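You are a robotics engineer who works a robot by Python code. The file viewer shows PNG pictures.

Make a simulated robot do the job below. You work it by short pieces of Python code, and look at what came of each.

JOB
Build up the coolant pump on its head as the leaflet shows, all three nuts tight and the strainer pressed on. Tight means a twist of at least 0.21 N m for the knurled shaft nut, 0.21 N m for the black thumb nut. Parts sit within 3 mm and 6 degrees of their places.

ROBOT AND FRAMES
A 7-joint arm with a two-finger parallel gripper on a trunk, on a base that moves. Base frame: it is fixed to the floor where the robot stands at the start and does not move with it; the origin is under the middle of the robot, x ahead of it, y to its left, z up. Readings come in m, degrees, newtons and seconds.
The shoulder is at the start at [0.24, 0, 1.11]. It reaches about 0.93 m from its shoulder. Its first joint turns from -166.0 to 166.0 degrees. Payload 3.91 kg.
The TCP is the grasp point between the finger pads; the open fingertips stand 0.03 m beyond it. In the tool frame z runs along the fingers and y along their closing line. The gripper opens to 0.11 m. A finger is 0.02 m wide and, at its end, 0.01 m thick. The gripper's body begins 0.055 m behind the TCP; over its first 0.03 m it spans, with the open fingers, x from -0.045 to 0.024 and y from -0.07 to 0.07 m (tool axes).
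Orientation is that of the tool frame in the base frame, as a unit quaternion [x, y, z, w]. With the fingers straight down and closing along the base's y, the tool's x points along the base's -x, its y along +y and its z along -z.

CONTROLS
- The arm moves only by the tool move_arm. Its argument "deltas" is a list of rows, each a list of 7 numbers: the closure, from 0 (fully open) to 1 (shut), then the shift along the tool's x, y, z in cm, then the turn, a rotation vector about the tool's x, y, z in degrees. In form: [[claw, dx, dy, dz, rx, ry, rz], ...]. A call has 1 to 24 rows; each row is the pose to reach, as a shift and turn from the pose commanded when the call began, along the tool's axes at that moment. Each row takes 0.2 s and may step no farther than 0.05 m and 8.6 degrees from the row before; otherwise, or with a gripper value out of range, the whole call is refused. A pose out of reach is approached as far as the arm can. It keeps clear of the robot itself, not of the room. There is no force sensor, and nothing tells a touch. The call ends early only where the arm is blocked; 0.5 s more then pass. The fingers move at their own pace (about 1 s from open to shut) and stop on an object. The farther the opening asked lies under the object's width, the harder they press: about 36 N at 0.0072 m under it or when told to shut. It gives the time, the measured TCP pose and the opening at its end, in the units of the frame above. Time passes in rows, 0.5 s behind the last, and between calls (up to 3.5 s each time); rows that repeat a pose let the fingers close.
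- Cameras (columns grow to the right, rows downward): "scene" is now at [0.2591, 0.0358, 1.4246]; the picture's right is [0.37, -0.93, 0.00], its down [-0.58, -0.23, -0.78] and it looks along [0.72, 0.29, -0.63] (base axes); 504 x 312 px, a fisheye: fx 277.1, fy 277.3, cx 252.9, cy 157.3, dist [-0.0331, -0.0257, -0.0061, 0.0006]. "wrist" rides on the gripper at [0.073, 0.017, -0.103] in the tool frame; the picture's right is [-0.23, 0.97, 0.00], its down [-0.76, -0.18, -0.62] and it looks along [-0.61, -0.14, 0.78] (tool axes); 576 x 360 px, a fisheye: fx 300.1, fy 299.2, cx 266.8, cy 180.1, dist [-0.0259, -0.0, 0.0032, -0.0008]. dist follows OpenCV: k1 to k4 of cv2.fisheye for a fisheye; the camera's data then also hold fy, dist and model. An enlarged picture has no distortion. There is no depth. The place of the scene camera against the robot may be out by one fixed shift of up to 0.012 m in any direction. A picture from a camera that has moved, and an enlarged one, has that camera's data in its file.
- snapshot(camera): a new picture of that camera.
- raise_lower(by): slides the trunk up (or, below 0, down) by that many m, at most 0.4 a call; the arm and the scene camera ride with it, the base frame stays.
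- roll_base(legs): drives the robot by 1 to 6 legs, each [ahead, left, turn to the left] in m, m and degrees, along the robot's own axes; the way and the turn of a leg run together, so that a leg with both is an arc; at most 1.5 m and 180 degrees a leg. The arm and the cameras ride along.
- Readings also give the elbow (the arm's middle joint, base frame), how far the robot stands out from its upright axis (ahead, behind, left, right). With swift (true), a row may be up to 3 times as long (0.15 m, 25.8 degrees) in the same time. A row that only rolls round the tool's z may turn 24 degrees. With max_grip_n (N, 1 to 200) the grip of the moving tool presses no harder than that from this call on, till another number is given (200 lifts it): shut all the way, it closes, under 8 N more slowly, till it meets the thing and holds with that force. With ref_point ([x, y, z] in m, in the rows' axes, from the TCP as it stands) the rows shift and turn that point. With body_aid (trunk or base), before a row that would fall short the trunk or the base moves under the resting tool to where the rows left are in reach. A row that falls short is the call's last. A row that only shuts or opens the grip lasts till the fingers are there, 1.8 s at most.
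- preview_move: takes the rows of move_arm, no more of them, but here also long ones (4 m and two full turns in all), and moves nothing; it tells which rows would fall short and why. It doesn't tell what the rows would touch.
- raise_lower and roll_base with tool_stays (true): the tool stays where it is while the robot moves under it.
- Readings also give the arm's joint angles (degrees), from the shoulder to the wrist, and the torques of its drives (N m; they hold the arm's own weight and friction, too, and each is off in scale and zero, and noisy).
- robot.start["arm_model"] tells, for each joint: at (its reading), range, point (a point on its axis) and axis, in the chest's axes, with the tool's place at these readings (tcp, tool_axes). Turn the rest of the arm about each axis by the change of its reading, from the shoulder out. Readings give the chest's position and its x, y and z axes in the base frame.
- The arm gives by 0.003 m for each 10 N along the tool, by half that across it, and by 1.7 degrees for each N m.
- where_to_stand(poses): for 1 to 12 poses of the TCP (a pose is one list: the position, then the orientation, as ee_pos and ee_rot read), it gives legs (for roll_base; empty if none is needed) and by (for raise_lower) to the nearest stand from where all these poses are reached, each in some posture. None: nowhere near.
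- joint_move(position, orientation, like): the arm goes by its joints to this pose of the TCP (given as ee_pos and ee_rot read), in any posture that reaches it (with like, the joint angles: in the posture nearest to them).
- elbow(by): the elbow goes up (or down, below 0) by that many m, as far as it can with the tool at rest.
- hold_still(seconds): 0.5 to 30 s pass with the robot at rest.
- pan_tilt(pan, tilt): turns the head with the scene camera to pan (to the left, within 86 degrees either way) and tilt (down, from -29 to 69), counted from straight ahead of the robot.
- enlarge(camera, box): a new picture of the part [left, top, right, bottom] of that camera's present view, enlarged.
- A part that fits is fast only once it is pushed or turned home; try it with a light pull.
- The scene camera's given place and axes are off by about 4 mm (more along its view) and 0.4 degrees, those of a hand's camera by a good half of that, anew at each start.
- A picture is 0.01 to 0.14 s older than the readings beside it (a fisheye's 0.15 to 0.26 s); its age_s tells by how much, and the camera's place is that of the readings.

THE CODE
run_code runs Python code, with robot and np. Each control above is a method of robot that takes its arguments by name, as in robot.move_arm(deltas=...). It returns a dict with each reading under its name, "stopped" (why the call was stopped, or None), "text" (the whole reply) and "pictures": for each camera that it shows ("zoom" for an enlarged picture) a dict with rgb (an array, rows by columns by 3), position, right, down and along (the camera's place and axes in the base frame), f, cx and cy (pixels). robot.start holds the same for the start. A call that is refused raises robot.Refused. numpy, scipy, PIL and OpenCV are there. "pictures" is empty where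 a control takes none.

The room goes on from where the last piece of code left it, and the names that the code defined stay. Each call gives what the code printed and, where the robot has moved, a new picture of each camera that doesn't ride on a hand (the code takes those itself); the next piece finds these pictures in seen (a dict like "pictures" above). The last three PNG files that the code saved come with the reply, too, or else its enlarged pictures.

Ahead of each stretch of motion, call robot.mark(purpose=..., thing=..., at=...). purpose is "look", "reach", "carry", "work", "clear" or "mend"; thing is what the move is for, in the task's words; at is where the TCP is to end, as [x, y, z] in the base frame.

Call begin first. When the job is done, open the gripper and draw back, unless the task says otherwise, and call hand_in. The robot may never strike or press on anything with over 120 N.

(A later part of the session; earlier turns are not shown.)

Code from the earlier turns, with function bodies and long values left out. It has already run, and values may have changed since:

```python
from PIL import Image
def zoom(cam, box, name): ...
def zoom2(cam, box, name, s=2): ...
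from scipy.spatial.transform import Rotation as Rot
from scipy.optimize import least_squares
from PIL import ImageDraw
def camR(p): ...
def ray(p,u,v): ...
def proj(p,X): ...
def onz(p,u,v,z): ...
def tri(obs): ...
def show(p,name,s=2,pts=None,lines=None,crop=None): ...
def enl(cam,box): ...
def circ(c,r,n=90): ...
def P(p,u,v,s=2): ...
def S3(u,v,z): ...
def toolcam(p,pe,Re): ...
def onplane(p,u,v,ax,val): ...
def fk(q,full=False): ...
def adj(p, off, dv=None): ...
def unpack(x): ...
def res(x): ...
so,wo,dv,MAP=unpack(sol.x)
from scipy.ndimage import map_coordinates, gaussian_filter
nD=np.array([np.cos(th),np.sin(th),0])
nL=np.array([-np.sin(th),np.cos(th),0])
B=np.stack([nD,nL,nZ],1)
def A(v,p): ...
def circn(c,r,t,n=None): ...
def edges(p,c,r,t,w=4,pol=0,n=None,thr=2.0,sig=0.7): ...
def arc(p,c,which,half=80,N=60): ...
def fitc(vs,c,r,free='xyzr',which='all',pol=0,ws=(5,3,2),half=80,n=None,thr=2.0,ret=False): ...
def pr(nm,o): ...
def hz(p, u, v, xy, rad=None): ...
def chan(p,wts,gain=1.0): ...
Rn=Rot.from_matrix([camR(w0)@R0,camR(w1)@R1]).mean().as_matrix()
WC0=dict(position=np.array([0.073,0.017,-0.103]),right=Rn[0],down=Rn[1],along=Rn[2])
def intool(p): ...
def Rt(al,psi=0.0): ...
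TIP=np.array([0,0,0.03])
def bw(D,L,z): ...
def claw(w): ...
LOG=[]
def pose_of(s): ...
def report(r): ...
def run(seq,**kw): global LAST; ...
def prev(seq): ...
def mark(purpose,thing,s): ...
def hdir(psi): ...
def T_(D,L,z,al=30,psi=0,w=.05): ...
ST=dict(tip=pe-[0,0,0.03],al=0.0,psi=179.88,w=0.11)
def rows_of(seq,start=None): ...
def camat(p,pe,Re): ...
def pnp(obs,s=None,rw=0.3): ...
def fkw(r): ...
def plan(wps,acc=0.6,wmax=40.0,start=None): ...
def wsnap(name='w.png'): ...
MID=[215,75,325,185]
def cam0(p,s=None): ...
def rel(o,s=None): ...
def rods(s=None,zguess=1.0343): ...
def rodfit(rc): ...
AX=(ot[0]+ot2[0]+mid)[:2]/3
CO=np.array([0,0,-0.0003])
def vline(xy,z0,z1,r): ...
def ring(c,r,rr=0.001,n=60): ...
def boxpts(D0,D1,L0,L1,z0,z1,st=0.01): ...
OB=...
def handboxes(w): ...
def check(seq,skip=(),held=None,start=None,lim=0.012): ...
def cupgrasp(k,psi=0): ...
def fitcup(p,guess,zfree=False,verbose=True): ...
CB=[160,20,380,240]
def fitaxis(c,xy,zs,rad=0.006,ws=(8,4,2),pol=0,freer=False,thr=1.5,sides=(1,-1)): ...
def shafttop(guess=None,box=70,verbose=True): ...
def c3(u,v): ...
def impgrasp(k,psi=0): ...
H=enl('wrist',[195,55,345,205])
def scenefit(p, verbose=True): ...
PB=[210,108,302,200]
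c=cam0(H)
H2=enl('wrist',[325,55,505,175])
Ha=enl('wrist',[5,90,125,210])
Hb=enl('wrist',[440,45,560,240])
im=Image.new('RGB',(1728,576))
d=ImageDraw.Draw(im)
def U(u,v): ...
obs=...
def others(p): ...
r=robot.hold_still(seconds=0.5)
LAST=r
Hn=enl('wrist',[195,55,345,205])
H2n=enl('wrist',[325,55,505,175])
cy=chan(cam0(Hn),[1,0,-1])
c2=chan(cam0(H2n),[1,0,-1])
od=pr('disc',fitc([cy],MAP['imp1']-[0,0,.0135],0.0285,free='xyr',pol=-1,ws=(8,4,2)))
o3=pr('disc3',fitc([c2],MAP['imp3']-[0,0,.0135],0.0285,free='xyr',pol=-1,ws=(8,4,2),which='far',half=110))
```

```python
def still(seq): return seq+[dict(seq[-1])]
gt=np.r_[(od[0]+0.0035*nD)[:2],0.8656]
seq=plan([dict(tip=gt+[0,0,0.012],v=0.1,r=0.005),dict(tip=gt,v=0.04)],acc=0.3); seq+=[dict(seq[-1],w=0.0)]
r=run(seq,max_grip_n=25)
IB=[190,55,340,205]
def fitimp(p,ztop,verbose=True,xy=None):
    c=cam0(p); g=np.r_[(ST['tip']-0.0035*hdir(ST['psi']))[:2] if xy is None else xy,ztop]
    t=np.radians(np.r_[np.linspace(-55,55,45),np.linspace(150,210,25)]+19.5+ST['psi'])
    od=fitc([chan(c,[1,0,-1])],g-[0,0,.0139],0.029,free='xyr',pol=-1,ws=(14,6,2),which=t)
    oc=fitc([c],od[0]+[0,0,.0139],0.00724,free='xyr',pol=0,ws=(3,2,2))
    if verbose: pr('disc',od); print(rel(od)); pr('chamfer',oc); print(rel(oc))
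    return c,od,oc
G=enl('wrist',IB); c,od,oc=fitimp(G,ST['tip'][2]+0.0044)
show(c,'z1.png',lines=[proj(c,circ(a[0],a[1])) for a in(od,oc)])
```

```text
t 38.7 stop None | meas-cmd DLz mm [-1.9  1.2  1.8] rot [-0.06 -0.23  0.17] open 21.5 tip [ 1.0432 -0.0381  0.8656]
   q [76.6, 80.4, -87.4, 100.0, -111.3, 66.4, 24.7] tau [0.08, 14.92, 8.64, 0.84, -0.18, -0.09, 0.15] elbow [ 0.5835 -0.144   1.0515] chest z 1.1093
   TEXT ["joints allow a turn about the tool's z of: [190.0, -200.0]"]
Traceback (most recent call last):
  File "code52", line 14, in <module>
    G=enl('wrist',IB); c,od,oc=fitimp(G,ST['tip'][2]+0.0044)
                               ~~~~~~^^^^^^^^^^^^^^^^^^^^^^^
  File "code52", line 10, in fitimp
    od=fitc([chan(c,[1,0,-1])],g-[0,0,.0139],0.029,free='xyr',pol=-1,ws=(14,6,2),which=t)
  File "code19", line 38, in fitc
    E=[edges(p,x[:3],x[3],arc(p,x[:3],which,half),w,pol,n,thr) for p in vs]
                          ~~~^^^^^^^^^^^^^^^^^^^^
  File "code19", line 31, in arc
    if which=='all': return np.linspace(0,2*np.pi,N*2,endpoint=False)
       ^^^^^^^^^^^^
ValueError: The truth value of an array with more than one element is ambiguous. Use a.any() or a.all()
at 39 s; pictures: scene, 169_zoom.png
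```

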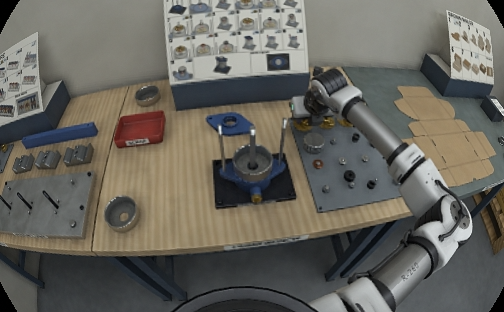

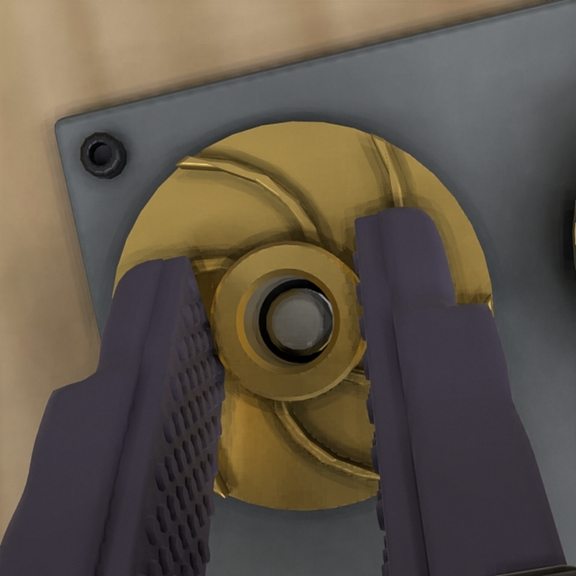

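```python
def arc(p,c,which,half=80,N=60):
    if isinstance(which,np.ndarray): return which
    if which=='all': return np.linspace(0,2*np.pi,N*2,endpoint=False)
    d=np.array(p['position'])-c; a=np.arctan2(d[1],d[0])+(np.pi if which=='far' else 0)
    return a+np.radians(np.linspace(-half,half,N))
def fitimp(p,ztop,verbose=True,xy=None):
    c=cam0(p); g=np.r_[(ST['tip']-0.0035*hdir(ST['psi']))[:2] if xy is None else xy,ztop]
    t=np.radians(np.r_[np.linspace(-65,65,50),np.linspace(160,205,25)]+19.5+ST['psi'])
    od=fitc([chan(c,[1,0,-1])],g-[0,0,.0139],0.02895,free='xyz',pol=-1,ws=(14,6,2),which=t)
    oc=fitc([c],od[0]+[0,0,.0139],0.00724,free='xyr',pol=0,ws=(3,2,2))
    if verbose: pr('disc',od); print(rel(od)); pr('chamfer',oc); print(rel(oc))
    return c,od,oc
c,od,oc=fitimp(G,ST['tip'][2]+0.0044); others(G)
show(c,'z1.png',lines=[proj(c,circ(a[0],a[1])) for a in(od,oc)])
```

```text
disc [0.9929 0.3113 0.855 ] d=57.90 (66, 0.16)
[ -3.33   0.16 -10.61]
chamfer [0.993  0.3113 0.8689] d=14.43 (116, 0.07)
[-3.26  0.08  3.29]
cam-cmd [0.4432 0.1831 2.6501] fk-cmd [0.3909 0.8006 2.971 ]
at 39 s; pictures: z1.png
```

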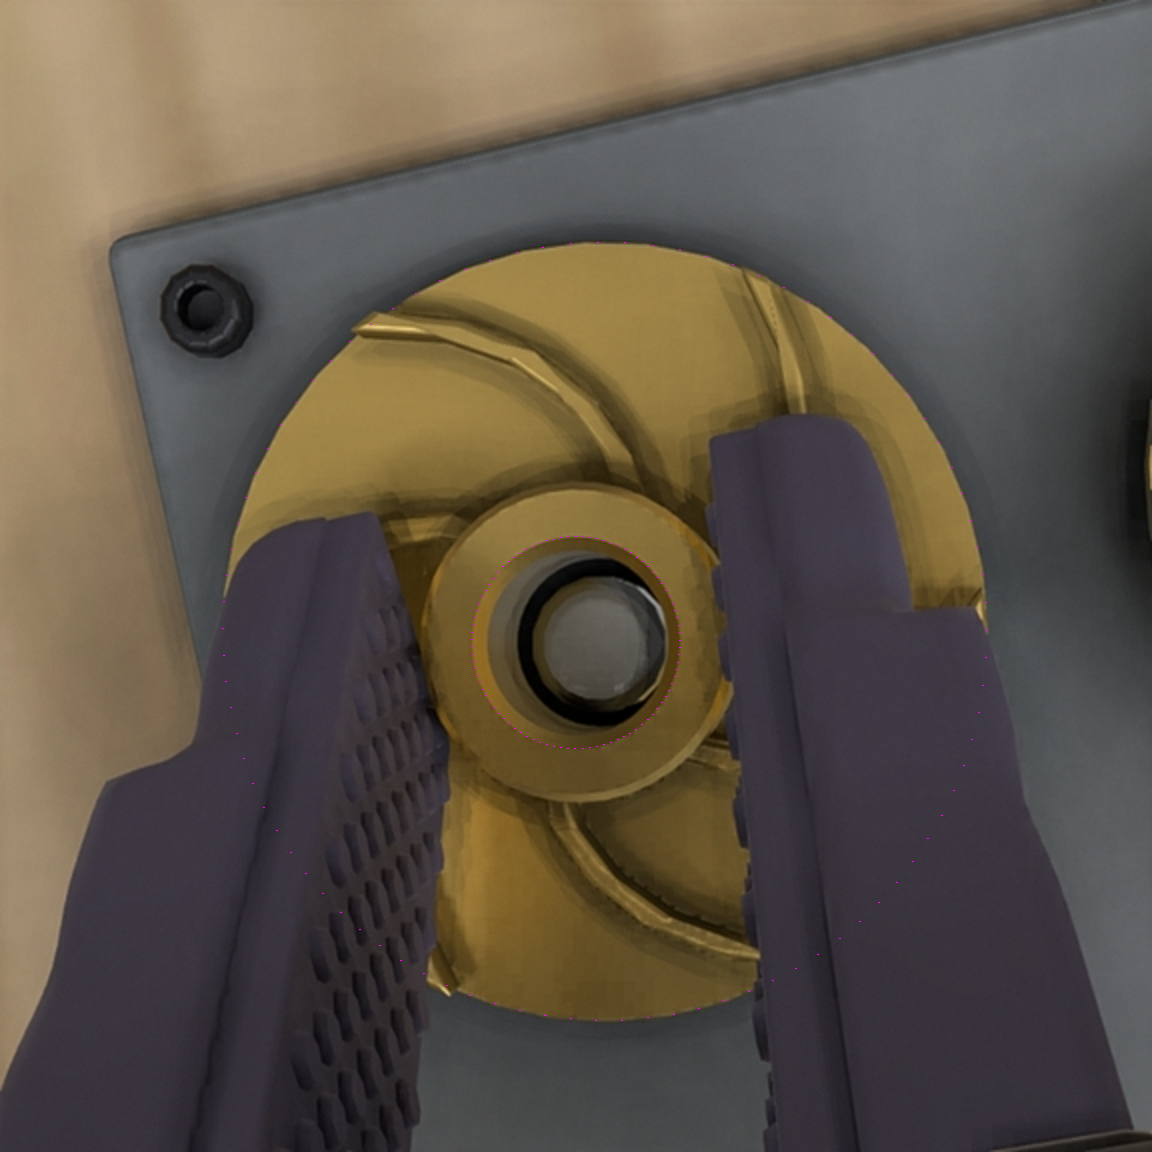

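```python
HELD=oc[0]-ST['tip']; del OB['imp1']
hov=np.r_[AX-HELD[:2],1.0185+0.006+0.016-HELD[2]]
def carry(hov,zover,up=0.03,via=None,psi=0,al=None,vup=0.07):
    t=ST['tip']; tD=B.T@t; hD=B.T@hov; al=ST['al'] if al is None else al
    wps=[dict(tip=t+[0,0,up],v=vup,r=0.012),dict(tip=np.r_[(t+0.25*(hov-t))[:2],zover-0.01],r=0.08,psi=ST['psi']+0.35*(psi-ST['psi']))]
    wps+=[dict(tip=np.r_[hov[:2],zover],r=0.025,psi=psi,al=al),dict(tip=hov,v=0.07)]
    return still(plan(wps,acc=0.5))
seq=carry(hov,1.075)
check(seq,held=(0.011,0.03,-0.013,0.004),skip=('imp2','strainer')); print(len(seq))
mark('carry','impeller',dict(ST,tip=hov-[0,0,0.121]))
r=run(seq)
I1=enl('wrist',IB); c,od,oc=fitimp(I1,ST['tip'][2]+HELD[2])
I1m=enl('wrist',MID); cm=cam0(I1m); show(cm,'z1.png',lines=[proj(cm,circ(oc[0],oc[1])),proj(cm,circ(np.r_[AX,1.0185],.00492))])
mid,_=rodfit(rods())
```

```text
clear(mm,row): {'shaft/part': (2.2, 13)}
14
t 41.9 stop None | meas-cmd DLz mm [ 0.3 -0.9  1.8] rot [-0.02  0.01  0.16] open 21.5 tip [0.8774 0.1318 1.0372]
   q [80.8, 95.3, -67.4, 137.4, -95.0, 85.1, 58.1] tau [0.96, 11.49, 8.41, -2.87, -0.8, -0.37, 0.11] elbow [ 0.5519 -0.1546  1.1617] chest z 1.1137
   TEXT ["joints allow a turn about the tool's z of: [110.0, -230.0]"]
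disc [0.7799 0.4162 1.0266] d=57.90 (66, 0.18)
[ -3.31   0.17 -10.6 ]
chamfer [0.7799 0.4161 1.0405] d=14.42 (113, 0.06)
[-3.24  0.09  3.3 ]
rods: mid [0.8752 0.1326 1.0341] yaw -0.04 d [np.float64(5.93), np.float64(5.92)] [(120, 0.18), (120, 0.23)]
at 42 s; pictures: scene, z1.png
```

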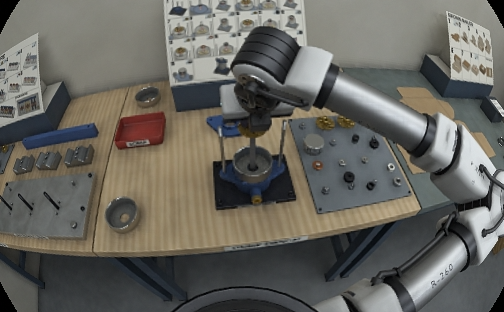

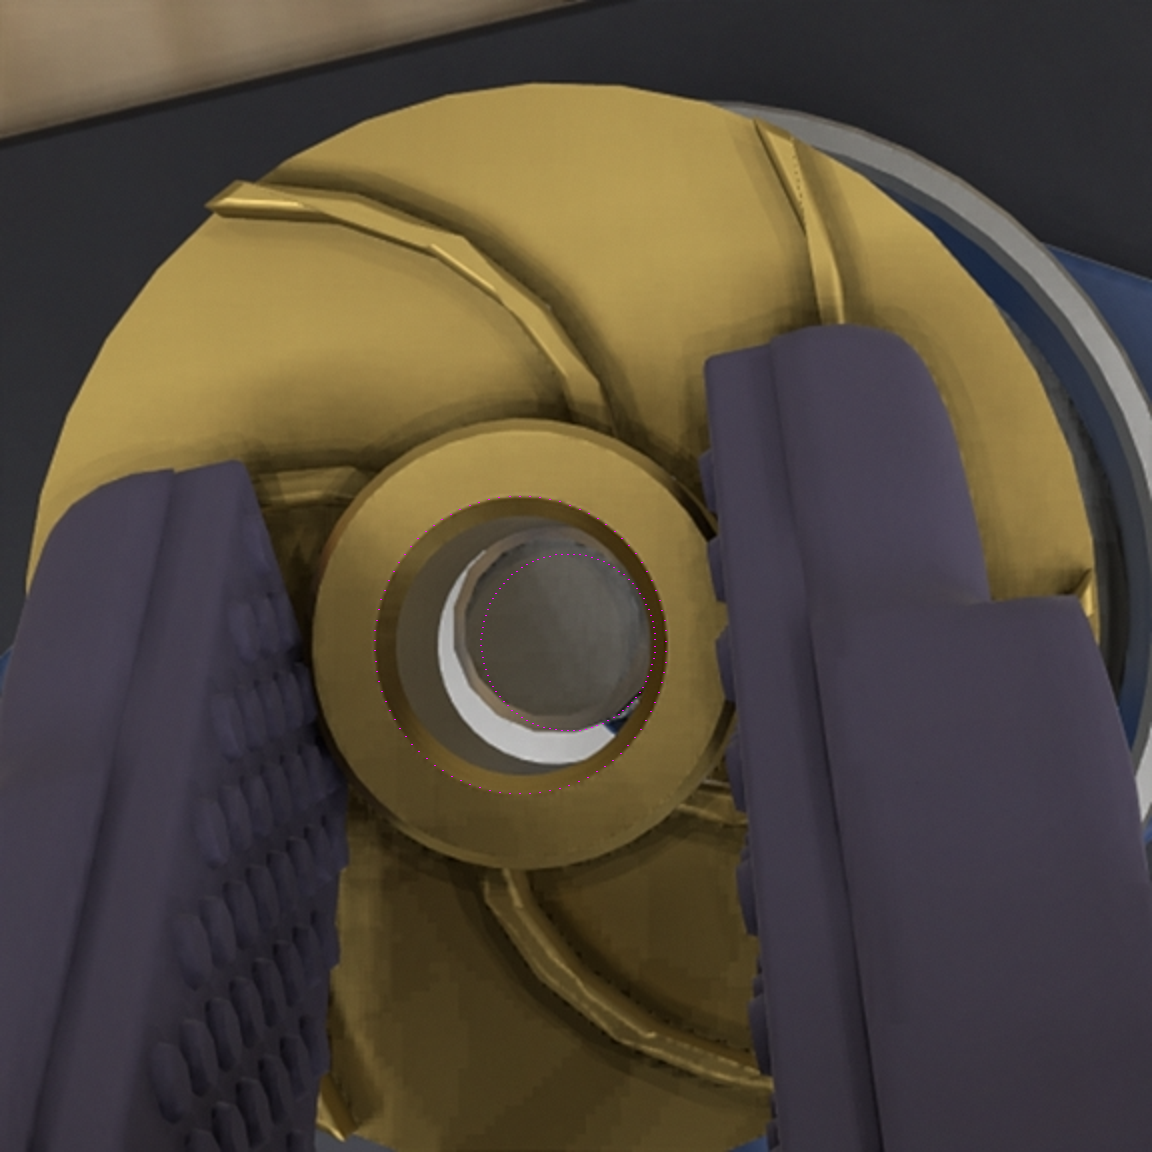

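```python
def shaftface(cm,mid,verbose=True):
    g=np.r_[mid[:2],mid[2]-0.0153]
    o=fitc([cm],g,0.00492,free='xy',pol=0,ws=(2,1.5),thr=1.5)
    if verbose: print('face',B.T@o[0],o[2])
    return o
of=shaftface(cm,mid)
ax=(of[0][:2]+mid[:2])/2; HELD=oc[0]-ST['tip']
def thread(ax,zeng,HELD,v=0.035):
    t1=np.r_[ax-HELD[:2],ST['tip'][2]-0.003]
    return still(plan([dict(tip=t1,v=0.02,r=0.001),dict(tip=np.r_[t1[:2],zeng],v=v)],acc=0.2))
r=run(thread(ax,1.0185-0.001-HELD[2],HELD))
I2=enl('wrist',IB); c,od2,oc2=fitimp(I2,ST['tip'][2]+HELD[2])
dlt=np.linalg.norm(od2[0]-ST['tip']-(od[0]-LOG[-2][0]['tip'])); print('shift in hand',dlt)
cm=cam0(enl('wrist',MID)); o=pr('face',fitc([cm],oc2[0]+[0,0,.001],0.00492,free='xy',pol=0,ws=(4,2))); print(rel(o))
show(cm,'z1.png',s=1.5,lines=[proj(cm,circ(o[0],o[1]))])
ZF=0.8908
if dlt<0.0006:
    t2=np.r_[ST['tip'][:2]+0.5*(o[0]-oc2[0])[:2],ZF+0.028+0.0005-HELD[2]]
    seq=still(plan([dict(tip=t2+[0,0,0.008],v=0.09,r=0.004),dict(tip=t2,v=0.025)],acc=0.3)); check(seq,skip=('shaft',))
    r=run(seq)
    I3=enl('wrist',IB); c,od3,oc3=fitimp(I3,ST['tip'][2]+HELD[2]); ct,ot=shafttop(); wsnap()
```

```text
face [0.8751 0.1326 1.0188] (100, 0.24)
t 43.3 stop None | meas-cmd DLz mm [-0.6 -1.   0.7] rot [-0.02  0.01  0.16] open 21.5 tip [0.8784 0.1325 1.0142]
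   q [81.0, 93.9, -70.9, 138.7, -98.7, 83.8, 58.8] tau [-0.04, 11.36, 9.17, -2.78, -0.8, -0.43, 0.17] elbow [ 0.5535 -0.1577  1.1491] chest z 1.1137
   TEXT ["joints allow a turn about the tool's z of: [120.0, -230.0]"]
disc [0.7806 0.4172 1.0036] d=57.90 (66, 0.16)
[ -3.28   0.19 -10.64]
chamfer [0.7807 0.4171 1.0175] d=14.39 (120, 0.06)
[-3.24  0.1   3.26]
shift in hand 4.9175605285089366e-05
face [0.7806 0.4171 1.0185] d=9.84 (45, 0.37)
[-3.31  0.1   4.26]
clear(mm,row): {}
t 45.2 stop None | meas-cmd DLz mm [-0.2 -0.4  0.6] rot [-0.11 -0.2  -0.1 ] open 21.5 tip [0.8783 0.1325 0.916 ]
   q [82.2, 87.3, -87.8, 141.9, -116.2, 78.5, 61.4] tau [-1.69, 10.74, 8.86, 0.7, -0.11, -1.06, 0.11] elbow [ 0.5446 -0.1633  1.096 ] chest z 1.1137
   TEXT ["joints allow a turn about the tool's z of: [130.0, -140.0]"]
disc [0.7805 0.4171 0.9054] d=57.90 (59, 0.16)
[ -3.33   0.14 -10.59]
chamfer [0.7807 0.4172 0.9193] d=14.48 (69, 0.09)
[-3.2   0.12  3.31]
face [0.7817 0.4167 1.0159] d=9.84 (109, 0.42)
[-2.37 -0.67 99.93]
at 45 s; pictures: scene, z1.png, w.png
```

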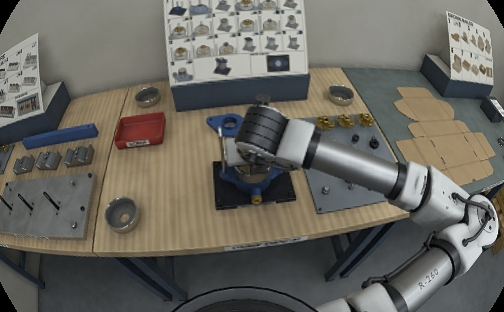

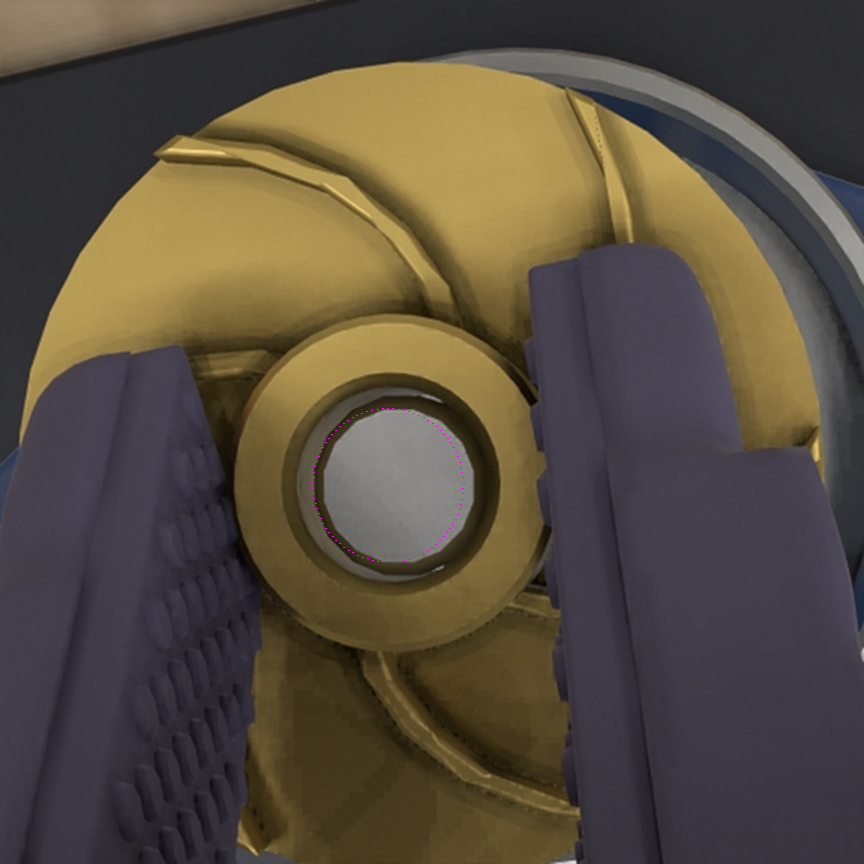

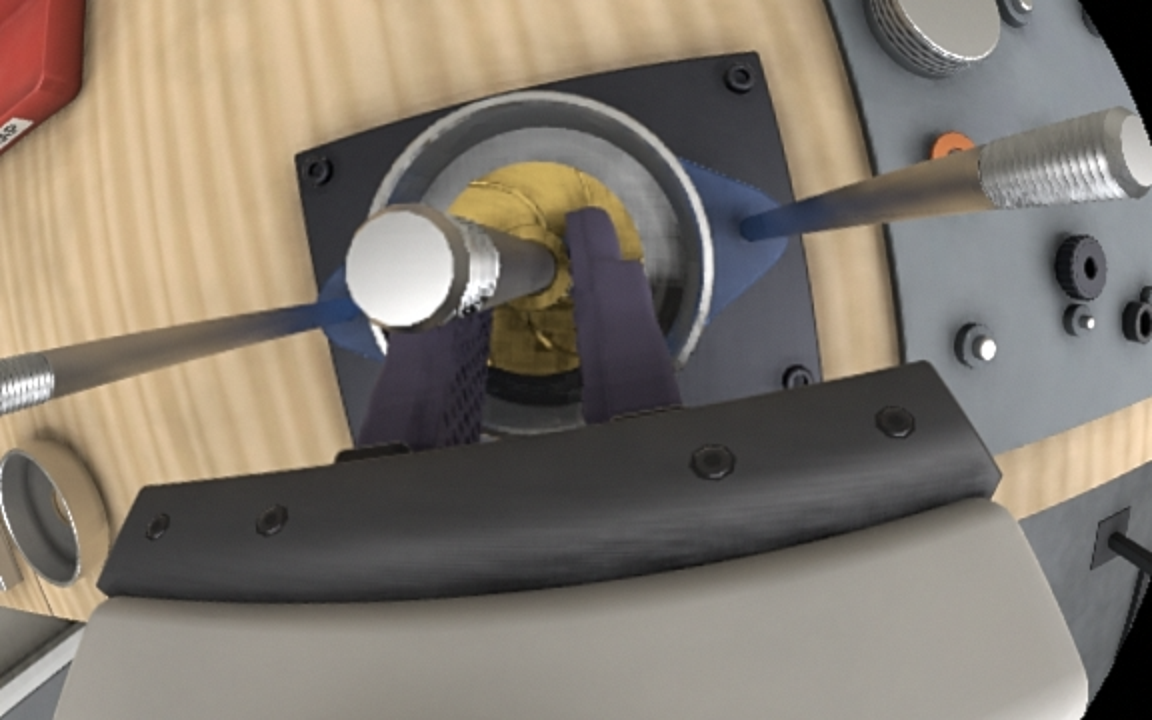

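```python
def leave_to(g,w,al=30,psi=0,hover=0.035,zover=1.066,wrel=None,vup=0.2,wlate=False):
    rel_=[dict(ST,w=wrel if wrel else w)]
    t0=ST['tip']; gD=B.T@g; tD=B.T@t0
    top=np.r_[t0[:2],zover]; far=np.r_[(g+0.12*(t0-g))[:2],zover-0.02]
    wps=[dict(tip=top,r=0.03,v=vup),dict(tip=far,al=al,psi=psi*0.9,w=w,r=0.10),dict(tip=g+[0,0,hover+0.012],psi=psi,r=0.01),dict(tip=g+[0,0,hover],v=0.06)]
    return rel_,still(plan(wps,start=rel_[-1]))
def spgrasp(k,psi=0,dz=0.0053): return MAP[k]-[0,0,dz]+0.003*hdir(psi)
def fitsp(p,guess,verbose=True,pol=1,free='xyz'):
    c=cam0(p)
    o=fitc([c],guess,0.00724,free='xy',pol=pol,ws=(3,2))
    o=fitc([c],o[0],0.00724,free=free,pol=pol,ws=(2,2))
    if verbose: pr('chamfer',o); print(rel(o))
    return c,o
MAP['blk3'][2]=0.8665
g=spgrasp('blk3',dz=0.0065)
rel_,seq=leave_to(g,0.034); check(seq,start=rel_[-1]); print(len(seq))
mark('clear','impeller',dict(ST,tip=np.r_[ST['tip'][:2],1.06])); r=run(rel_)
mark('reach','black spacer',dict(seq[-1],tip=g)); r=run(seq)
H=enl('wrist',MID); c=cam0(H)
oo=pr('outer',fitc([c],MAP['blk3']-[0,0,.0005],0.0105,free='xyz',pol=1,ws=(16,6,2))); print(rel(oo))
c,o=fitsp(H,oo[0]+[0,0,.0005]); show(c,'z1.png',s=1.5,lines=[proj(c,circ(a[0],a[1])) for a in(oo,o)])
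SP=enl('scene',PB); show(SP,'z2.png',s=1.5)
```

```text
clear(mm,row): {'shaft/tip': (10.2, 1), 'shaft/finger': (10.2, 1), 'shaft/body': (10.7, 1)}
16
t 46.0 stop None | meas-cmd DLz mm [-2.5  1.4 -0.3] rot [-0.03 -0.21  0.04] open 34.4 tip [0.8783 0.1325 0.916 ]
   q [82.2, 87.3, -87.8, 142.0, -116.1, 78.6, 61.5] tau [0.33, 11.95, 9.17, -0.85, -0.62, -0.33, 0.1] elbow [ 0.5469 -0.1597  1.0978] chest z 1.1137
   TEXT ["joints allow a turn about the tool's z of: [130.0, -140.0]"]
t 49.4 stop None | meas-cmd DLz mm [ 0.4  1.  -1.5] rot [-0.03 -0.21  0.04] open 34.4 tip [ 0.9669 -0.1786  0.895 ]
   q [90.9, 78.3, -80.3, 95.9, -102.5, 70.7, 3.0] tau [-0.04, 17.24, 10.3, 1.73, -0.24, -0.66, 0.17] elbow [ 0.4915 -0.1618  1.036 ] chest z 1.1048
   TEXT ["joints allow a turn about the tool's z of: [200.0, -170.0]"]
outer [0.969  0.1532 0.8647] d=21.00 (120, 0.08)
[ -2.34  -0.43 -30.29]
chamfer [0.969  0.1532 0.8656] d=14.48 (100, 0.06)
[ -2.34  -0.45 -29.39]
at 49 s; pictures: scene, z1.png, z2.png
```

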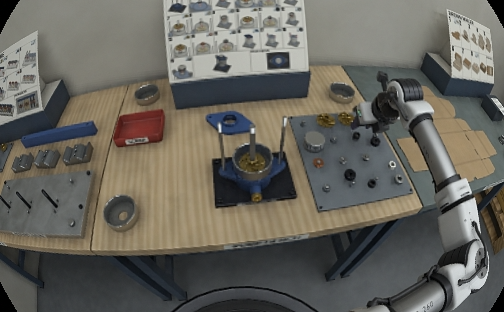

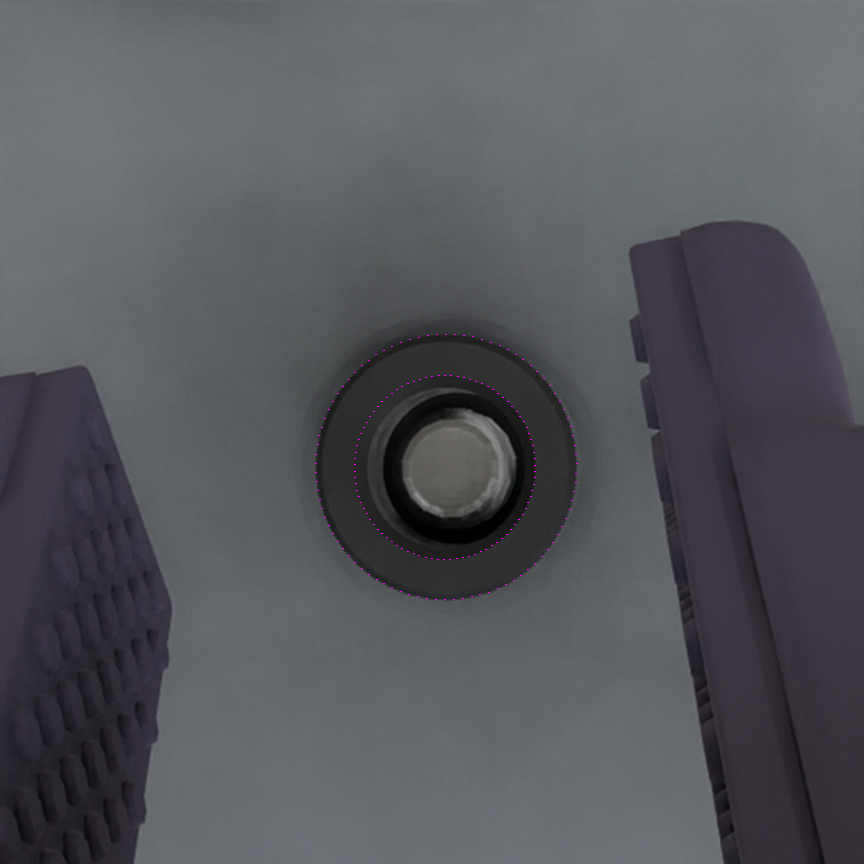

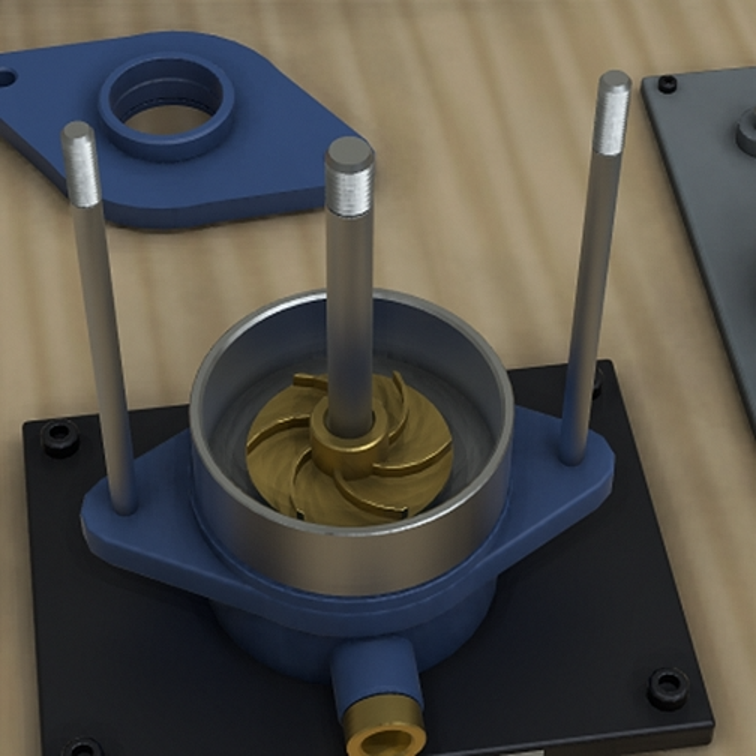

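```python
cs=scenefit(SP); 
for nm,z,r_,wh in [('hub top',0.919,0.0105,'near'),('disc',0.905,0.029,'all')]:
    pr(nm,fitc([cs],[*MAP['shaft'][:2],z],r_,free='z',pol=0,ws=(3,2),which=wh))
gt=o[0]-[0,0,0.0065]+0.003*nD
seq=plan([dict(tip=gt+[0,0,0.012],v=0.1,r=0.005),dict(tip=gt,v=0.04)],acc=0.3); check(seq); seq+=[dict(seq[-1],w=0.0)]
r=run(seq,max_grip_n=20)
G=enl('wrist',MID); c,o=fitsp(G,o[0]); HELD=o[0]-ST['tip']; del OB['blk3']
assert 0.019<r['opening']<0.022 and o[2][0]>90
AX=(B@np.array([0.8745,0.1322,0]))[:2]
hov=np.r_[AX-HELD[:2],1.0185+0.007+0.012-HELD[2]]
seq=carry(hov,1.07); check(seq,held=(0.0105,0.0105,-0.006,0.007))
mark('carry','black spacer',dict(ST,tip=np.r_[hov[:2],0.925])); r=run(seq)
I1=enl('wrist',MID); cm,o=fitsp(I1,ST['tip']+HELD); mid,_=rodfit(rods()); of=shaftface(cm,mid)
show(cm,'z1.png',s=1.5,lines=[proj(cm,circ(a[0],a[1])) for a in(o,of)])
```

```text
scene fit 5 [ 0.3 -0.  -0.3 -0.2  0.2  0.2 -1.6  0.4  0.8 -0.3]
hub top [0.7801 0.416  0.9179] d=21.00 (41, 0.13)
disc [0.7801 0.416  0.904 ] d=58.00 (96, 0.32)
clear(mm,row): {'blk3/tip': (6.0, 3)}
t 51.8 stop None | meas-cmd DLz mm [-0.2  0.4  1.5] rot [-0.11 -0.2  -0.1 ] open 20.0 tip [ 0.9675 -0.179   0.8591]
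   q [91.2, 75.8, -82.9, 95.4, -104.9, 68.1, 2.3] tau [-0.26, 17.45, 10.25, 1.56, -0.19, -0.6, 0.12] elbow [ 0.4897 -0.1551  1.0185] chest z 1.1048
   TEXT ["joints allow a turn about the tool's z of: [180.0, -170.0]"]
chamfer [0.969  0.1533 0.8666] d=14.48 (108, 0.08)
[-2.92  0.1   7.52]
clear(mm,row): {'shaft/part': (2.0, 15), 'shaft/tip': (8.6, 15)}
t 55.2 stop None | meas-cmd DLz mm [ 0.5 -1.1 -1.4] rot [-0.11 -0.2  -0.1 ] open 20.0 tip [0.8774 0.1321 1.03  ]
   q [81.5, 96.8, -68.5, 137.6, -95.1, 83.3, 58.5] tau [-0.19, 11.23, 8.6, -2.93, -0.79, -0.41, 0.18] elbow [ 0.5468 -0.1515  1.1656] chest z 1.1065
   TEXT ["joints allow a turn about the tool's z of: [110.0, -230.0]"]
chamfer [0.7802 0.4166 1.0375] d=14.48 (119, 0.08)
[-2.88  0.12  7.53]
rods: mid [0.8745 0.1321 1.0331] yaw 0.26 d [np.float64(6.66), np.float64(5.97)] [(35, 0.64), (120, 0.21)]
face [0.8745 0.1321 1.0178] (33, 0.33)
at 55 s; pictures: scene, z1.png
```

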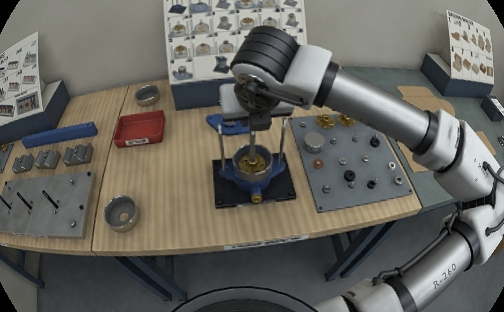

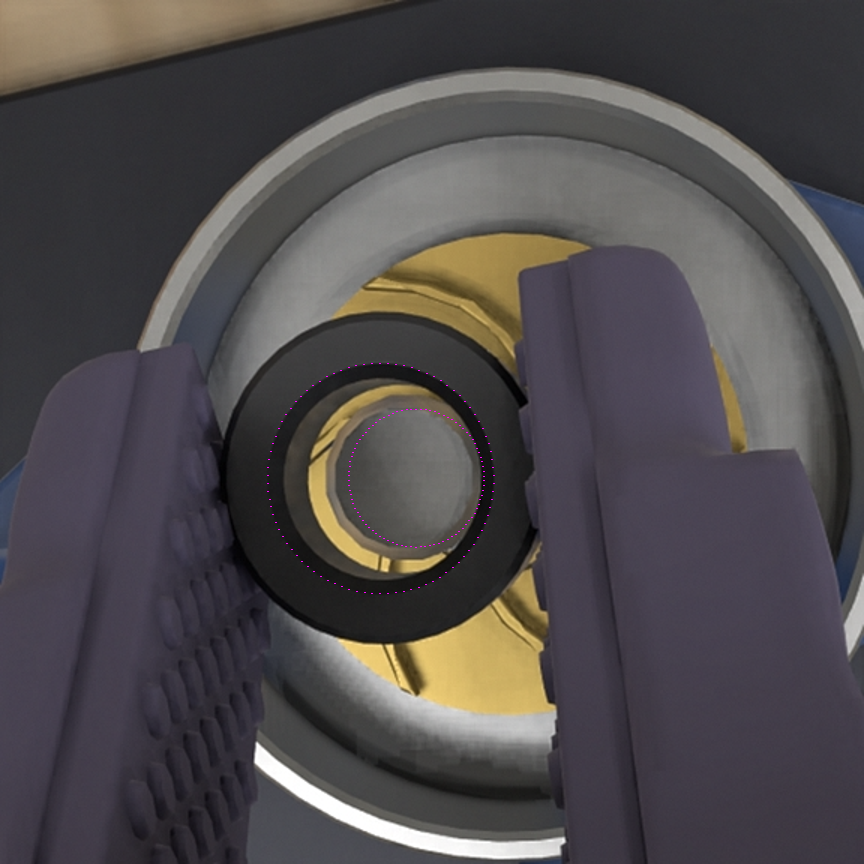

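```python
def hough(c,cen,rl,rng=0.002,step=0.0001,cap=6.0,t=None,n=None):
    im=np.stack([gaussian_filter(c['rgb'][...,k].astype(float),1.0) for k in range(3)],-1); gy,gx=np.gradient(im,axis=(0,1))
    t=np.linspace(0,2*np.pi,72,endpoint=False) if t is None else t
    g=np.arange(-rng,rng+1e-9,step); DX,DY=np.meshgrid(g,g); dd=np.stack([DX.ravel(),DY.ravel()],1); sc=np.zeros(len(dd))
    for r_,dz in rl:
        P3=circn(np.array(cen)+[0,0,dz],r_,t,n); q=proj(c,P3); tg_=proj(c,circn(np.array(cen)+[0,0,dz],r_,t+.01,n))-q; nr=np.stack([tg_[:,1],-tg_[:,0]],1); nr/=np.linalg.norm(nr,axis=1)[:,None]
        Jx=(proj(c,P3+[1e-3,0,0])-q)/1e-3; Jy=(proj(c,P3+[0,1e-3,0])-q)/1e-3
        uv=q[None]+dd[:,0,None,None]*Jx[None]+dd[:,1,None,None]*Jy[None]
        v=0
        for k in range(3):
            a=map_coordinates(gx[...,k],[uv[...,1],uv[...,0]],order=1); b=map_coordinates(gy[...,k],[uv[...,1],uv[...,0]],order=1)
            v=v+(a*nr[:,0]+b*nr[:,1])**2
        v=np.sqrt(v/3); sc+=(cap*np.tanh(v/cap)).mean(1)
    j=np.argmax(sc); m=np.linalg.norm(dd-dd[j],axis=1)>0.0005
    return np.array(cen)+np.r_[dd[j],0],(round(float(sc[j]),2),round(float(sc[m].max()),2))
def rodfit(rc):
    o=[]
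    for c,k in zip(rc,('rodL','rodR')):
        g,sc=hough(c,MAP[k]+CO,[(0.00296,0)],rng=0.003); o.append(fitc([c],g,0.00296,free='xy',pol=0,ws=(2,2)))
    sep=np.linalg.norm(o[0][0]-o[1][0])
    pts=[c['position']+(a[0]-c['position'])*0.128/sep for c,a in zip(rc,o)]
    mid=(pts[0]+pts[1])/2; d=pts[0]-pts[1]
    print('rods: mid',B.T@mid,'yaw %.2f'%np.degrees(np.arctan2(-d@nD,d@nL)),[a[2] for a in o])
    return mid,pts
def shaftface(cm,mid,verbose=True):
    g,sc=hough(cm,np.r_[mid[:2],mid[2]-0.0153],[(0.00492,0),(0.00588,-0.0015)],rng=0.002)
    if verbose: print('face',B.T@g,sc)
    return g,0.00492
rc=rods(); mid,_=rodfit(rc); of=shaftface(cm,mid)
show(cm,'z1.png',s=2,crop=(130,190,400,450),lines=[proj(cm,circ(a[0],a[1])) for a in(o,of)])
```

```text
rods: mid [0.8747 0.1328 1.0353] yaw 0.06 [(120, 0.44), (119, 0.41)]
face [0.8746 0.1328 1.02  ] (9.47, 7.29)
at 55 s; pictures: z1.png
```

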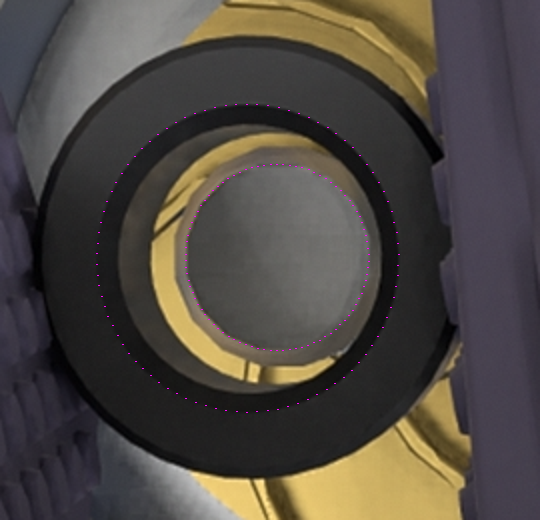

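```python
def insert(fit,ztop_final,mid,of,o,vslide=0.09):
    # fit() returns the held part's top centre; ztop_final is its seated height in the map
    H0=o[0]-ST['tip']; ax=(of[0][:2]+mid[:2])/2; dz=mid[2]-1.0343
    run(thread(ax,1.019+dz-0.001-H0[2],H0))
    H1_=fit(H0)-ST['tip']; d=np.linalg.norm((H1_-H0)*[1,1,0.5]); print('shift in hand %.2f mm'%(d*1e3))
    assert d<0.0006
    t2=np.r_[ST['tip'][:2],ztop_final+dz+0.0002-H0[2]]
    seq=still(plan([dict(tip=t2+[0,0,0.008],v=vslide,r=0.004),dict(tip=t2,v=0.025)],acc=0.3)); check(seq,skip=('shaft',))
    run(seq)
    H2_=fit(H0)-ST['tip']; print('shift in hand %.2f mm'%(np.linalg.norm(H2_-H0)*1e3))
fsp=lambda H0: fitsp(enl('wrist',MID),ST['tip']+H0)[1][0]
insert(fsp,0.891+0.040,mid,of,o)
show(wsnap(None),'w.png',s=1.5)
```

```text
t 56.4 stop None | meas-cmd DLz mm [-0.1  0.5 -0.7] rot [-0.11 -0.2  -0.1 ] open 20.0 tip [0.8776 0.1327 1.0115]
   q [81.5, 95.8, -71.2, 138.7, -97.8, 82.3, 59.3] tau [-0.27, 11.62, 8.66, -2.26, -0.75, -0.4, 0.14] elbow [ 0.5479 -0.1562  1.1542] chest z 1.1065
   TEXT ["joints allow a turn about the tool's z of: [110.0, -230.0]"]
chamfer [0.7802 0.4172 1.019 ] d=14.48 (106, 0.07)
[-2.89  0.12  7.53]
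shift in hand 0.01 mm
clear(mm,row): {}
t 58.2 stop None | meas-cmd DLz mm [-0.7 -0.4 -0.4] rot [-0.11 -0.2  -0.1 ] open 20.0 tip [0.8776 0.1327 0.9247]
   q [82.3, 90.1, -85.8, 141.8, -113.0, 77.6, 61.8] tau [-0.13, 11.23, 8.73, -0.51, -0.64, -0.54, 0.1] elbow [ 0.5472 -0.159   1.1089] chest z 1.1065
   TEXT ["joints allow a turn about the tool's z of: [130.0, -140.0]"]
chamfer [0.7802 0.4171 0.9322] d=14.48 (70, 0.1)
[-2.88  0.1   7.54]
shift in hand 0.02 mm
at 58 s; pictures: scene, w.png
```

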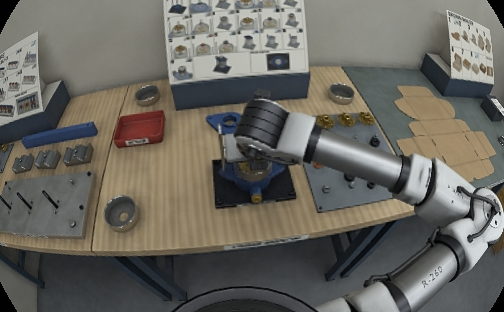

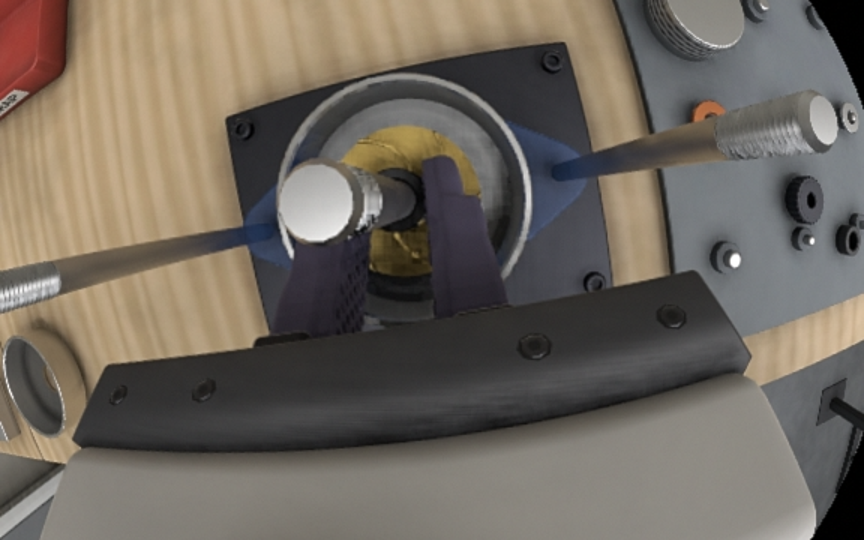

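```python
CH=Rot.from_rotvec([0,0,np.radians(19.35)]).as_matrix()
def ik_swivel(q,chest,s,phi):
    # joints for the tool pose s with the elbow's swivel angle phi (deg above level, on the right side)
    p,R=pose_of(s)
    def f(q):
        pp,RR,pts=fk(q,True); return np.r_[(chest+CH@pp-p)*100,Rot.from_matrix(CH@RR@R.T).as_rotvec()*10,(swivel(pts)-phi)*0.1]
    return least_squares(f,q).x
def swivel(pts):
    a=pts[5]-pts[1]; a=a/np.linalg.norm(a); e=pts[3]-pts[1]; e=e-a*(e@a); rt=np.cross(a,[0,0,1]); rt/=np.linalg.norm(rt); up=np.cross(rt,a)
    return np.degrees(np.arctan2(e@up,e@rt))
for s_,r_ in LOG: print((B.T@s_['tip']).round(3),round(swivel(fk(r_['joint angles'],True)[2]),1),end=' | ')
def armclear(q,chest):
    pts=chest+fk(q,True)[2]@CH.T; out=[]
    ob=np.concatenate([OB[k] for k in('shaft','rodL','rodR')])
    for a,b in((1,3),(3,4),(4,5)):
        for t in np.linspace(0,1,15): out.append((np.linalg.norm(ob[:,:3]-(pts[a]*(1-t)+pts[b]*t),axis=1)-ob[:,3]).min())
    return round(min(out),3),(B.T@pts[3]).round(3)
print()
chest=np.array(LAST['chest position'])
for psi in(0,30,45,60):
    for phi in(-10,5):
        s=dict(tip=cupgrasp('cupA',psi),al=32,psi=psi); q=ik_swivel(np.array([49,97,-104,140,-129,80,101.]),chest,s,phi); print(psi,phi,q.round(0),armclear(q,chest))
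```

```text
[ 0.848 -0.199  0.893] 12.3 | [ 0.85  -0.199  0.853] 12.8 | [0.879 0.131 1.034] 9.3 | [0.878 0.132 1.004] 9.5 | [0.878 0.132 0.898] 8.6 | [0.878 0.132 0.898] 8.6 | [0.866 0.301 0.897] 12.6 | [0.866 0.301 0.852] 11.7 | [0.871 0.132 1.04 ] -3.3 | [0.871 0.132 0.912] -3.6 | [0.872 0.131 0.903] -3.8 | [0.872 0.132 0.905] -3.8 | [ 1.043 -0.039  0.901] -9.0 | [ 1.043 -0.038  0.866] -9.0 | [0.877 0.132 1.037] -3.3 | [0.878 0.133 1.014] -3.1 | [0.878 0.133 0.916] -3.3 | [0.878 0.133 0.916] -3.3 | [ 0.967 -0.179  0.895] -15.1 | [ 0.968 -0.179  0.859] -15.2 | [0.877 0.132 1.03 ] -1.3 | [0.878 0.133 1.011] -1.1 | [0.878 0.133 0.925] -1.3 | 
0 -10 [  18.   77.  -95.  135. -132.  109.  110.] (np.float64(0.061), array([0.808, 0.12 , 1.024]))
0 5 [  16.   91. -101.  135. -125.   98.  119.] (np.float64(0.088), array([0.82 , 0.128, 1.106]))
30 -10 [  31.   77.  -97.  141. -135.   89.   78.] (np.float64(0.089), array([0.782, 0.043, 1.023]))
30 5 [  29.   91. -101.  141. -130.   79.   88.] (np.float64(0.103), array([0.796, 0.05 , 1.107]))
45 -10 [  37.   77.  -97.  141. -131.   79.   60.] (np.float64(0.098), array([0.764, 0.009, 1.023]))
45 5 [  35.   91. -101.  141. -128.   68.   69.] (np.float64(0.11), array([0.778, 0.015, 1.107]))
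60 -10 [  42.   77.  -96.  139. -123.   70.   39.] (np.float64(0.103), array([ 0.748, -0.014,  1.023]))
60 5 [  40.   91. -101.  139. -121.   58.   47.] (np.float64(0.11), array([ 0.763, -0.011,  1.106]))
at 58 s; pictures: none, as the robot has not moved
```

```python
g=cupgrasp('cupA',45); gD=B.T@g
rel_=[dict(ST,w=0.034)]
seq=still(plan([dict(tip=np.r_[ST['tip'][:2],1.068],r=0.03),dict(tip=bw(0.875,0.21,1.072),al=31,psi=8,r=0.03),dict(tip=bw(gD[0]+0.015,gD[1]-0.03,1.04),al=32,psi=40,w=0.104,r=0.09),dict(tip=g+[0,0,0.057],psi=45,r=0.01),dict(tip=g+[0,0,0.045],v=0.06)],start=rel_[-1]))
check(seq,start=rel_[-1]); txt=robot.preview_move(deltas=rows_of(seq))['text']; print(len(seq),txt)
assert txt=='every row is in reach'
mark('clear','black spacer',dict(ST,tip=np.r_[ST['tip'][:2],1.06])); r=run(rel_)
mark('reach','stage cup',dict(seq[-1],tip=g)); r=run(seq)
print(armclear(np.array(r['joint angles']),np.array(r['chest position'])))
C1=enl('wrist',CB); c,oo,oh=fitcup(C1,MAP['cupA']); show(c,'z1.png',s=1.5,lines=[proj(c,circ(a[0],a[1])) for a in(oo,oh)])
```

```text
clear(mm,row): {'shaft/tip': (9.8, 4), 'shaft/finger': (10.1, 2), 'shaft/body': (11.5, 1)}
16 every row is in reach
t 59.0 stop None | meas-cmd DLz mm [0.  1.2 1.1] rot [-0.14 -0.19  0.01] open 34.1 tip [0.8776 0.1327 0.9247]
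   q [82.1, 90.1, -85.8, 141.8, -113.0, 77.7, 62.0] tau [0.65, 11.08, 9.08, -0.91, -0.69, -0.34, 0.05] elbow [ 0.5454 -0.1583  1.1104] chest z 1.1065
   TEXT ["joints allow a turn about the tool's z of: [130.0, -140.0]"]
t 63.2 stop None | meas-cmd DLz mm [-0.1  0.2  1.2] rot [0.2  0.06 0.06] open 103.6 tip [0.8023 0.4544 0.8965]
   q [35.9, 97.0, -93.6, 141.6, -118.4, 67.9, 68.3] tau [0.32, 11.89, 9.32, -1.03, -0.62, -0.33, 0.06] elbow [0.7728 0.014  1.144 ] chest z 1.1028
   TEXT ["joints allow a turn about the tool's z of: [140.0, -250.0]"]
(np.float64(0.139), array([0.774, 0.012, 1.144]))
rim [0.6053 0.6989 0.8681] d=88.50 (120, 0.18)
[  1.6    2.29 -28.42]
hole [0.6054 0.6988 0.8419] d=25.91 (120, 0.03)
[  1.68   2.15 -54.62]
at 63 s; pictures: scene, z1.png
```

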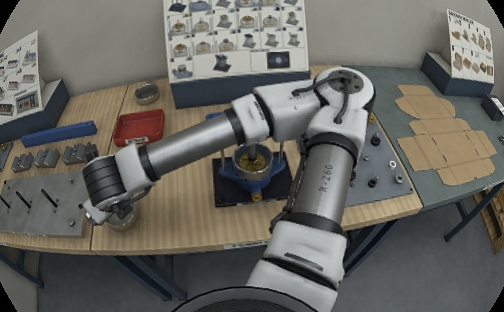

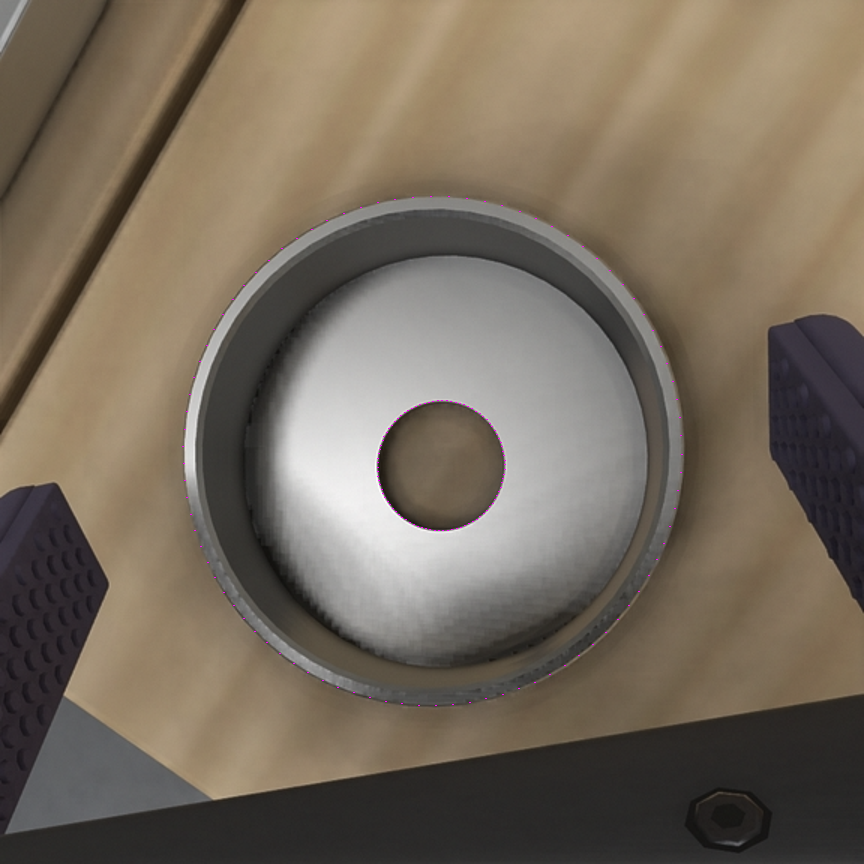

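```python
def takecup(oo,oh,k):
    dz=(0.01305/oh[1]-1)*(cam0(C1)['position'][2]-oh[0][2]); print('hand high by',dz)
    gt=np.r_[(oh[0]-0.0025*hdir(ST['psi']))[:2],0.8515-np.clip(dz,-.002,.002)]
    seq=plan([dict(tip=gt,v=0.08)],acc=0.3); check(seq); seq+=[dict(seq[-1],w=0.0)]
    r=run(seq,max_grip_n=30); del OB[k]
    c,oo,oh=fitcup2(enl('wrist',CB))
    assert 0.0865<r['opening']<0.0895
    return oh
def fitcup2(p,H0=None):
    c=cam0(p); g=ST['tip']+(np.r_[0.0025*hdir(ST['psi'])[:2],-0.0096] if H0 is None else H0)
    g,sc=hough(c,g,[(0.01305,0)],rng=0.0025,step=0.00025)
    oh=fitc([c],g,0.01305,free='xyz',pol=0,ws=(3,2))
    oo=fitc([c],oh[0]+[0,0,0.0254],0.0412,free='xy',pol=1,ws=(3,2))
    print('hole',rel(oh),oh[2],'rim',rel(oo),oo[2]); return c,oo,oh
oh=takecup(oo,oh,'cupA')
def yawH(H,dpsi): return Rot.from_rotvec([0,0,np.radians(dpsi)]).apply(H)
HELD=yawH(oh[0]-ST['tip'],-ST['psi'])
def cupfloor(i): return 0.896+0.028*i     # top of the floor of the i-th cup (0 = lowest) when seated
pre=np.r_[AX-HELD[:2],cupfloor(1)+0.007-HELD[2]]
t=ST['tip']
seq=still(plan([dict(tip=t+[0,0,0.03],v=0.1,r=0.015),dict(tip=bw(0.84,0.36,1.075),psi=25,r=0.08),dict(tip=np.r_[pre[:2],1.082],psi=0,r=0.022),dict(tip=pre+[0,0,0.01],v=0.11,r=0.005),dict(tip=pre,v=0.05)],acc=0.5))
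check(seq,held=(0.044,0.048,-0.013,0.017),skip=('stack','shaft')); txt=robot.preview_move(deltas=rows_of(seq))['text']; print(len(seq),txt)
print(np.array([np.r_[B.T@s['tip'],s['psi']] for s in seq]).round(4))
```

```text
hand high by 0.001491042645020056
clear(mm,row): {'cupA/tip': (7.2, 5), 'cupA/finger': (11.1, 5)}
t 65.3 stop None | meas-cmd DLz mm [0.3 0.9 1.5] rot [0.2  0.06 0.06] open 87.0 tip [0.8022 0.4548 0.85  ]
   q [34.7, 92.7, -101.4, 140.7, -127.7, 67.0, 70.0] tau [-0.1, 12.12, 8.34, 0.86, -0.96, -0.15, 0.17] elbow [0.7809 0.0166 1.1106] chest z 1.1028
   TEXT ["joints allow a turn about the tool's z of: [160.0, -260.0]"]
hole [ 1.01  1.33 -8.73] (120, 0.04) rim [ 1.11  1.67 16.67] (71, 0.47)
clear(mm,row): {'rodL/part': (11.8, 14), 'rodL/tip': (6.1, 14), 'rodR/tip': (6.4, 18), 'rodL/finger': (4.5, 19), 'rodR/finger': (4.7, 19)}
20 every row is in reach
[[ 0.8022  0.4548  0.8601 45.    ]
 [ 0.8033  0.452   0.8841 44.4067]
 [ 0.81    0.4353  0.9202 40.8807]
 [ 0.8174  0.4168  0.9583 36.9733]
 [ 0.8247  0.3982  0.9964 33.065 ]
 [ 0.8324  0.3765  1.0327 28.9024]
 [ 0.8404  0.3444  1.0606 24.0338]
 [ 0.8479  0.304   1.0751 18.9373]
 [ 0.8543  0.2607  1.078  14.1164]
 [ 0.8605  0.2173  1.0794  9.3605]
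 [ 0.8668  0.174   1.0807  4.6042]
 [ 0.8722  0.1363  1.0751  0.4753]
 [ 0.8728  0.132   1.0521  0.    ]
 [ 0.8728  0.132   1.0309  0.    ]
 [ 0.8728  0.132   1.0096  0.    ]
 [ 0.8728  0.132   0.9883  0.    ]
 [ 0.8728  0.132   0.9671  0.    ]
 [ 0.8728  0.132   0.9477  0.    ]
 [ 0.8728  0.132   0.9397  0.    ]
 [ 0.8728  0.132   0.9397  0.    ]]
at 65 s; pictures: scene, 215_zoom.png
```

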